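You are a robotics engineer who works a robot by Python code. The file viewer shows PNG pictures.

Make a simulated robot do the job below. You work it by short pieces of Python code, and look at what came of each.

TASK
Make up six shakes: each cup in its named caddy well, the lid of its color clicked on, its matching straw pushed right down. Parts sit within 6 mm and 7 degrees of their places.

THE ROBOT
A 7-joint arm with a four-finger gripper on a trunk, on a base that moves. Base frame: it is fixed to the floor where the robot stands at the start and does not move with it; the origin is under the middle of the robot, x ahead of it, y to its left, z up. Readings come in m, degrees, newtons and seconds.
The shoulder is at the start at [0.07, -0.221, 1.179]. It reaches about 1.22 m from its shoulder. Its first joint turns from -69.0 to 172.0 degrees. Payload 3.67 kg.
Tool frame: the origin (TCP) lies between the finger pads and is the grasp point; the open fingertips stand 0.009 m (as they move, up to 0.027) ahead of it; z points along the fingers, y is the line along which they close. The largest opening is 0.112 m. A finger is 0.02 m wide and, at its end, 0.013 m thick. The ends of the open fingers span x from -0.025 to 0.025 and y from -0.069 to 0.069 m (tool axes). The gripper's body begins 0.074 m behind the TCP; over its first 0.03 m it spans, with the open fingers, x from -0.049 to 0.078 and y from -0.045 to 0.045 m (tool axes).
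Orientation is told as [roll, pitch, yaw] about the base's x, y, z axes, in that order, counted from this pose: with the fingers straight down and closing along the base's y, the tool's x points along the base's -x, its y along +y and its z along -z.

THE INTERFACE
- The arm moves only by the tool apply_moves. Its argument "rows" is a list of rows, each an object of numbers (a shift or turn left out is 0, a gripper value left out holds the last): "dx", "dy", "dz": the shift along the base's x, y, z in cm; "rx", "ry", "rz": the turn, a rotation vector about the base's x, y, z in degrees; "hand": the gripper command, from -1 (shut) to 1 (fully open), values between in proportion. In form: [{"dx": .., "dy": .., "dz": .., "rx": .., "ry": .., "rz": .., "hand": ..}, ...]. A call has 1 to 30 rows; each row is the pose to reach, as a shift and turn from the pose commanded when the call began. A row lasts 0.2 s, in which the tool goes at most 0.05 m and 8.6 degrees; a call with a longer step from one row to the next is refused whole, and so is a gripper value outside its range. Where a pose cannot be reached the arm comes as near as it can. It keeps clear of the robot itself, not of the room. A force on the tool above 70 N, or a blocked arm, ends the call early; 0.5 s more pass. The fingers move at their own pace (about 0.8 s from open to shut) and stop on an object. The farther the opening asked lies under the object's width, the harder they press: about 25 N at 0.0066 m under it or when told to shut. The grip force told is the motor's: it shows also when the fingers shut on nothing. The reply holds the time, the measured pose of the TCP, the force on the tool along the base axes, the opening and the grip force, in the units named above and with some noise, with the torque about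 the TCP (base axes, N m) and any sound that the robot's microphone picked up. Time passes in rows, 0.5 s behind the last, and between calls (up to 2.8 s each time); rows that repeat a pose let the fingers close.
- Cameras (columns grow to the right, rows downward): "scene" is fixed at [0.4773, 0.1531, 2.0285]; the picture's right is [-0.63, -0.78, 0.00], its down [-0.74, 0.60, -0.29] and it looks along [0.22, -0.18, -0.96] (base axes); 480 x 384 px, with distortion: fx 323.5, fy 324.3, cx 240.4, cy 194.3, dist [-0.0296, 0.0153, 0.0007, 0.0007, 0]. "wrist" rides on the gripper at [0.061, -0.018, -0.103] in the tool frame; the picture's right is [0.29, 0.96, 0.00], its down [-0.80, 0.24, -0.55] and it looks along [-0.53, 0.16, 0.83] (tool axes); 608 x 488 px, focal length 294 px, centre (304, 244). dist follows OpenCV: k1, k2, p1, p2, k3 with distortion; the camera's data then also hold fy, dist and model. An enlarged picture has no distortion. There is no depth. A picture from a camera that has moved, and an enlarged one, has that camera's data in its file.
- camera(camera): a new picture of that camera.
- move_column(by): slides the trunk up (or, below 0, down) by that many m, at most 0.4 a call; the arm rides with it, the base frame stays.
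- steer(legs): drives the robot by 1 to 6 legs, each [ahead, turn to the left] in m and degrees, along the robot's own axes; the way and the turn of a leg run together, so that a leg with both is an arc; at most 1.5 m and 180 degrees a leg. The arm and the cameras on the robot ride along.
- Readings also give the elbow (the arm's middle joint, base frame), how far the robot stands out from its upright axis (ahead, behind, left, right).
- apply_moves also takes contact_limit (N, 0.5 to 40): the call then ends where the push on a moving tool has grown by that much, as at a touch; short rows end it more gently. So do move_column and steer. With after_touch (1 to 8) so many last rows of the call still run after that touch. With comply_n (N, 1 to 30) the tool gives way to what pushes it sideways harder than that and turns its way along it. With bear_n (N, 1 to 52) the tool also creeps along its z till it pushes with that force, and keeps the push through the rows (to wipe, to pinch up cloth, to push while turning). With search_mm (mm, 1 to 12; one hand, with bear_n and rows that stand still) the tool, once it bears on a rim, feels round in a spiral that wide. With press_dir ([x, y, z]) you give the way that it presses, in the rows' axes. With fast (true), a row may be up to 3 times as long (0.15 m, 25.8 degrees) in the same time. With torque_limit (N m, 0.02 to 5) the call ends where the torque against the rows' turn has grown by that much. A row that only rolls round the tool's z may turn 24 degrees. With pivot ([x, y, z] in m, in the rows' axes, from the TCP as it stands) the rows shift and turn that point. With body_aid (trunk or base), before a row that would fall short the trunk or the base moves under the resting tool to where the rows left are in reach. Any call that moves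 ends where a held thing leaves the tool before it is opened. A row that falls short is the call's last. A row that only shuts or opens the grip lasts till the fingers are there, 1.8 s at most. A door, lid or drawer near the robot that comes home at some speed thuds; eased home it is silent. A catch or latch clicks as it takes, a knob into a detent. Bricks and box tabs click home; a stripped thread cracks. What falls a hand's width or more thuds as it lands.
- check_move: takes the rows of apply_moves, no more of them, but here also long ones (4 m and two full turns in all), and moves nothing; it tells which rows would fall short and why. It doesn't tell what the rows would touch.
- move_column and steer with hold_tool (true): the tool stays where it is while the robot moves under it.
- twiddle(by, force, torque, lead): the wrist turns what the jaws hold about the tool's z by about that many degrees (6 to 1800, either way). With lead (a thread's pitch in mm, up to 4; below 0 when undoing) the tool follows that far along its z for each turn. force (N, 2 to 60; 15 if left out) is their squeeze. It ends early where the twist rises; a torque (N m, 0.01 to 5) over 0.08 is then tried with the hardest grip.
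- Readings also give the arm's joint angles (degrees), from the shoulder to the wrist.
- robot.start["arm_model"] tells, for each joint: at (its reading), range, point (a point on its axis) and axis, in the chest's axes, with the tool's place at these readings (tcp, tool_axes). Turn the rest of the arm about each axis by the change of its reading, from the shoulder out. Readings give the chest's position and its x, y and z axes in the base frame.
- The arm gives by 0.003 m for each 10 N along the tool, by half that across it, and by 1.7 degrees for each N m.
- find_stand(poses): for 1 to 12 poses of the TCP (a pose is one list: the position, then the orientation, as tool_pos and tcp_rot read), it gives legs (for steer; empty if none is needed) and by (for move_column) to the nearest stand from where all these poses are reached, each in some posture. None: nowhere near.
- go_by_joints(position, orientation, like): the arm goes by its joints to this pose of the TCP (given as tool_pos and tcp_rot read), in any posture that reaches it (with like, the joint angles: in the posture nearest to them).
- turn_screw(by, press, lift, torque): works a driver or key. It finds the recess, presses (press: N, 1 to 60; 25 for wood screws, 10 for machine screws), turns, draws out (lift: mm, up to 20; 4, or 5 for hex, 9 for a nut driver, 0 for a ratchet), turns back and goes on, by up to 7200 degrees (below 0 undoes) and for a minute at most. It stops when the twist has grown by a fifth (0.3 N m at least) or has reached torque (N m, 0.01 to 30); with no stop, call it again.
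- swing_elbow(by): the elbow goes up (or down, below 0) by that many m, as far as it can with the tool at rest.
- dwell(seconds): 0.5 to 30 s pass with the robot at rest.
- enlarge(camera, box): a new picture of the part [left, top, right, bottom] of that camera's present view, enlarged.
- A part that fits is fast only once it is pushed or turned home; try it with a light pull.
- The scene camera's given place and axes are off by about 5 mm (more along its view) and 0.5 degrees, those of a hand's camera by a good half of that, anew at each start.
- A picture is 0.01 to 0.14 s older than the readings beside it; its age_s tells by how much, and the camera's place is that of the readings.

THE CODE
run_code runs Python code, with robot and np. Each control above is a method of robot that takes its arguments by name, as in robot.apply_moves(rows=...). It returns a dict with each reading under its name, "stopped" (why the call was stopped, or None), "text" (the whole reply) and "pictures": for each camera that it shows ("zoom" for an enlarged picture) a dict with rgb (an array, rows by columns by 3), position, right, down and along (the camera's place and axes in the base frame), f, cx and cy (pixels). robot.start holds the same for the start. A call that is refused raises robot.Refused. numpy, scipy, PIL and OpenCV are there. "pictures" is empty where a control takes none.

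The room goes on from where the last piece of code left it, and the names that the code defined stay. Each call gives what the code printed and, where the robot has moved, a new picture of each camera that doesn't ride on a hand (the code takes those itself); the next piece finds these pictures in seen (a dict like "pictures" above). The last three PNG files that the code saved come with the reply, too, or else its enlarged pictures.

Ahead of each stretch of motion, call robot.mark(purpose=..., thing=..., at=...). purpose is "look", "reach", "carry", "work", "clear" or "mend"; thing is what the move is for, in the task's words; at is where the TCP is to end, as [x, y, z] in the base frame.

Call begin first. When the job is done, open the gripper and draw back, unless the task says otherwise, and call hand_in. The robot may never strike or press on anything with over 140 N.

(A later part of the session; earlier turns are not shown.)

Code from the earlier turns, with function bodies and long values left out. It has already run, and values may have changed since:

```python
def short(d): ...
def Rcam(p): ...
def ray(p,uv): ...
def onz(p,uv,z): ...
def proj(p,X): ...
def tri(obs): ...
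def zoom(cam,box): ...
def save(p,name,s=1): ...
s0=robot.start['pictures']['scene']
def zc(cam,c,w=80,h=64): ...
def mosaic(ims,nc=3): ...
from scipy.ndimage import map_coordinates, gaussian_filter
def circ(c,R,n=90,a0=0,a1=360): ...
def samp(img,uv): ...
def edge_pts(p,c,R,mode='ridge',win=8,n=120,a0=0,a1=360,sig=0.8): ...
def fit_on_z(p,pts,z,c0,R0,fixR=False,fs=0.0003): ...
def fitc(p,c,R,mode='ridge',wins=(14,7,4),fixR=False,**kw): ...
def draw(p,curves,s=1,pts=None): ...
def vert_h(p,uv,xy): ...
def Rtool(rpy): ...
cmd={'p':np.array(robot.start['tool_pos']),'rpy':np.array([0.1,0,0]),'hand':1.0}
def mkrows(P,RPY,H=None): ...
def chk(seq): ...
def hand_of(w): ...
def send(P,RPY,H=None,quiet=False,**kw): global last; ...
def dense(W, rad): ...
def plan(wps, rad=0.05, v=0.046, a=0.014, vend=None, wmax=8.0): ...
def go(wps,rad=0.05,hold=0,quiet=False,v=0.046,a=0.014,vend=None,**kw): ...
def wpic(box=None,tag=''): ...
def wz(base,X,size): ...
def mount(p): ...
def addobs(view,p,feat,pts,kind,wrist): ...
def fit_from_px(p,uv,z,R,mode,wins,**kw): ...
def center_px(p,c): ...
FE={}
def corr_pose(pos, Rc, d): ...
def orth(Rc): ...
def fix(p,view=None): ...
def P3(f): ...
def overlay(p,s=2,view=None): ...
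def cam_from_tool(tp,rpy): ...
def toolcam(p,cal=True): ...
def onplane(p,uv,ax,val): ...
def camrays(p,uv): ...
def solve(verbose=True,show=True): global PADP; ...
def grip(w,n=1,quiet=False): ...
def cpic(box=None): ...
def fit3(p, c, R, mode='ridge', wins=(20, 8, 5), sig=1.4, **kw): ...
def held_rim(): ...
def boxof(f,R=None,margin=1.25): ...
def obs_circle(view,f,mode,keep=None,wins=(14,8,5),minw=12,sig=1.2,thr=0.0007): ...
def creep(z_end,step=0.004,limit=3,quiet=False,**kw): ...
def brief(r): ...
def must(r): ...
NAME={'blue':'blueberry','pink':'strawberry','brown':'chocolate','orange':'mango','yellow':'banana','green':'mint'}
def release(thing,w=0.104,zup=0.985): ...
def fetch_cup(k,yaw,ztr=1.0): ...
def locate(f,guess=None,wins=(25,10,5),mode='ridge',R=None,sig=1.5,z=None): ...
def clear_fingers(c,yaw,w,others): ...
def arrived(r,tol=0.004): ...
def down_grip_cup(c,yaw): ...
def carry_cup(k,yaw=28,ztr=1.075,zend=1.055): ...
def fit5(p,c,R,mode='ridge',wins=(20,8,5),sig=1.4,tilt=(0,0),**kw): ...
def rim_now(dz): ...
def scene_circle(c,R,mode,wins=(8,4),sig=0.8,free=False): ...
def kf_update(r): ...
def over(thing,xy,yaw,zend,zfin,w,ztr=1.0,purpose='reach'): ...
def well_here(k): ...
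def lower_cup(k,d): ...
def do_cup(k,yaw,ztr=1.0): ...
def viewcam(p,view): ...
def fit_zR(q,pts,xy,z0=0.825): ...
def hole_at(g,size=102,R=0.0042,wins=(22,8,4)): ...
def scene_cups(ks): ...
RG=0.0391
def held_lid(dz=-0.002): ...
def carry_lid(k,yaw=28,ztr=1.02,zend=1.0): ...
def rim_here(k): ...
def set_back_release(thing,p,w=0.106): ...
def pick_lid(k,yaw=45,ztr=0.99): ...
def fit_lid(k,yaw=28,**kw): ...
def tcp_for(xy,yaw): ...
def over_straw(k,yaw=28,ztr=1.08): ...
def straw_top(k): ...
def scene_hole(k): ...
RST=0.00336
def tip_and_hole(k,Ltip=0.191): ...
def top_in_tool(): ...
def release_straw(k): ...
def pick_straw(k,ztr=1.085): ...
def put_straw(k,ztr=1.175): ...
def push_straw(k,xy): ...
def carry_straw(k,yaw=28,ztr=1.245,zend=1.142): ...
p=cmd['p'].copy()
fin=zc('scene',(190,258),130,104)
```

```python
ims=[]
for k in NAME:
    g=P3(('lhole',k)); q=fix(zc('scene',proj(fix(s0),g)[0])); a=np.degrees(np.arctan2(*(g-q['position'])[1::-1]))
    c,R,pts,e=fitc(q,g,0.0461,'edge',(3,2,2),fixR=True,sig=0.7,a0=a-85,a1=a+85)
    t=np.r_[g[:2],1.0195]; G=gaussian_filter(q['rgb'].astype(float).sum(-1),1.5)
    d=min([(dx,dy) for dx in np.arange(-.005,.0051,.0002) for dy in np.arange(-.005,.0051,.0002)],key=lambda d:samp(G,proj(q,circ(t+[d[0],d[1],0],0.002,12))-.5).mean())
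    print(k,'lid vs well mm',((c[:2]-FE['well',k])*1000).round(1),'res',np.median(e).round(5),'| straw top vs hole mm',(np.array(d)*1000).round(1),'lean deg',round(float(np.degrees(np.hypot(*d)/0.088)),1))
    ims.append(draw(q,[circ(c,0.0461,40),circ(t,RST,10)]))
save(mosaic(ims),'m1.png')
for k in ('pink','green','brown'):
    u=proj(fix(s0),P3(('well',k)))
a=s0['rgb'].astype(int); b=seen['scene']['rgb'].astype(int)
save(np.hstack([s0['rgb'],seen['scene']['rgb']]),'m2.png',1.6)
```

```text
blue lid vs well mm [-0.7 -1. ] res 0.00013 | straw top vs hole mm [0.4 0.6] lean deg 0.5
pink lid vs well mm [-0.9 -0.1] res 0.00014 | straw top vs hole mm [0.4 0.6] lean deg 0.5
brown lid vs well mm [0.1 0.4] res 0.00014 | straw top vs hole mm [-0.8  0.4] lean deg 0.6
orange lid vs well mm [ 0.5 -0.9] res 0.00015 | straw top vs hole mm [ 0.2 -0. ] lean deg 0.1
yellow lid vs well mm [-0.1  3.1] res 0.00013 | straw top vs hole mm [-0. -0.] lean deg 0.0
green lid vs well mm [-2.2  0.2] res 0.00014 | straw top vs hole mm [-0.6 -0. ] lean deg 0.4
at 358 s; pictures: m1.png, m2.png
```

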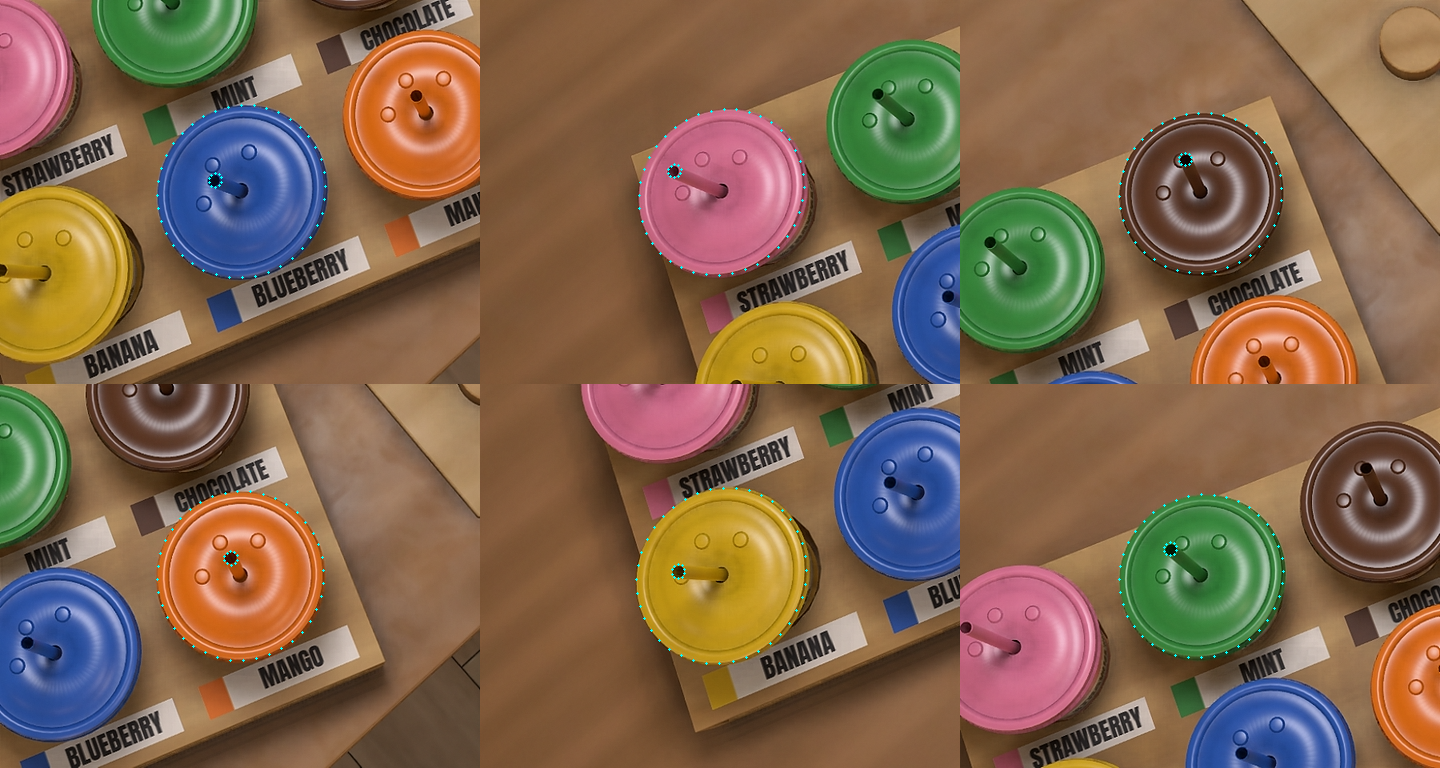

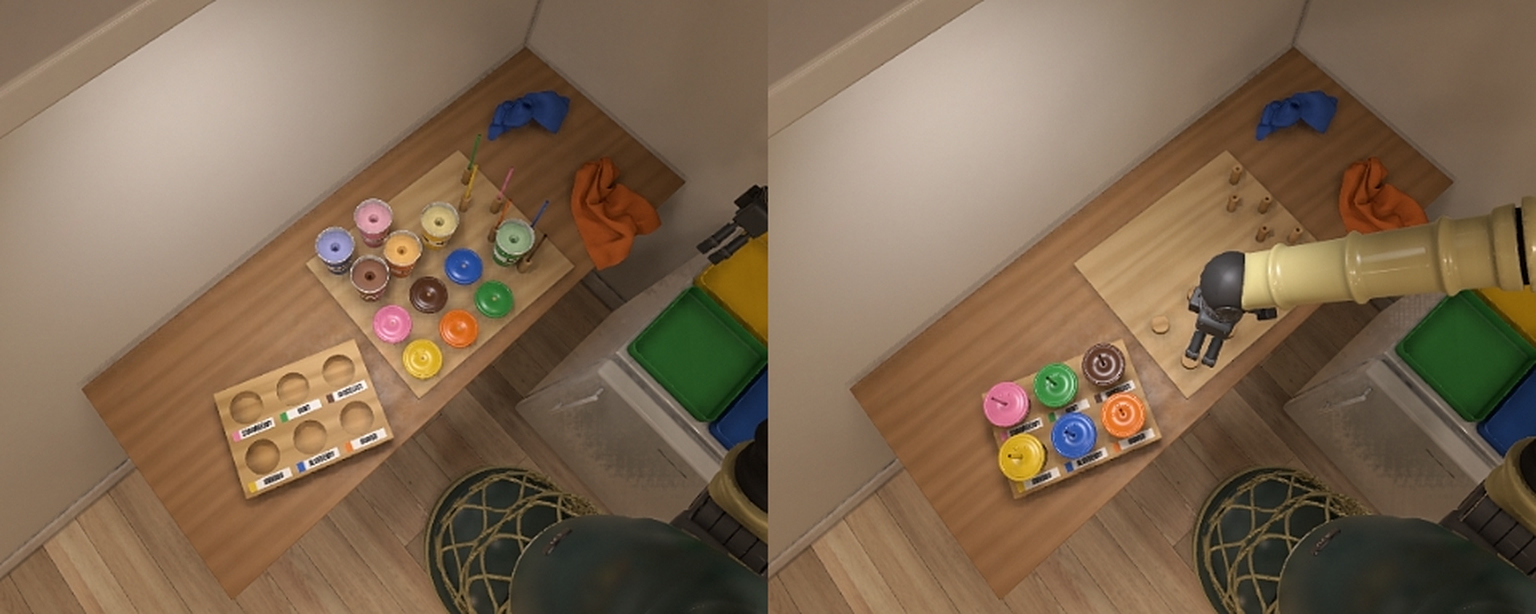

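Request:
hand_in()

```text
Handed in.
```

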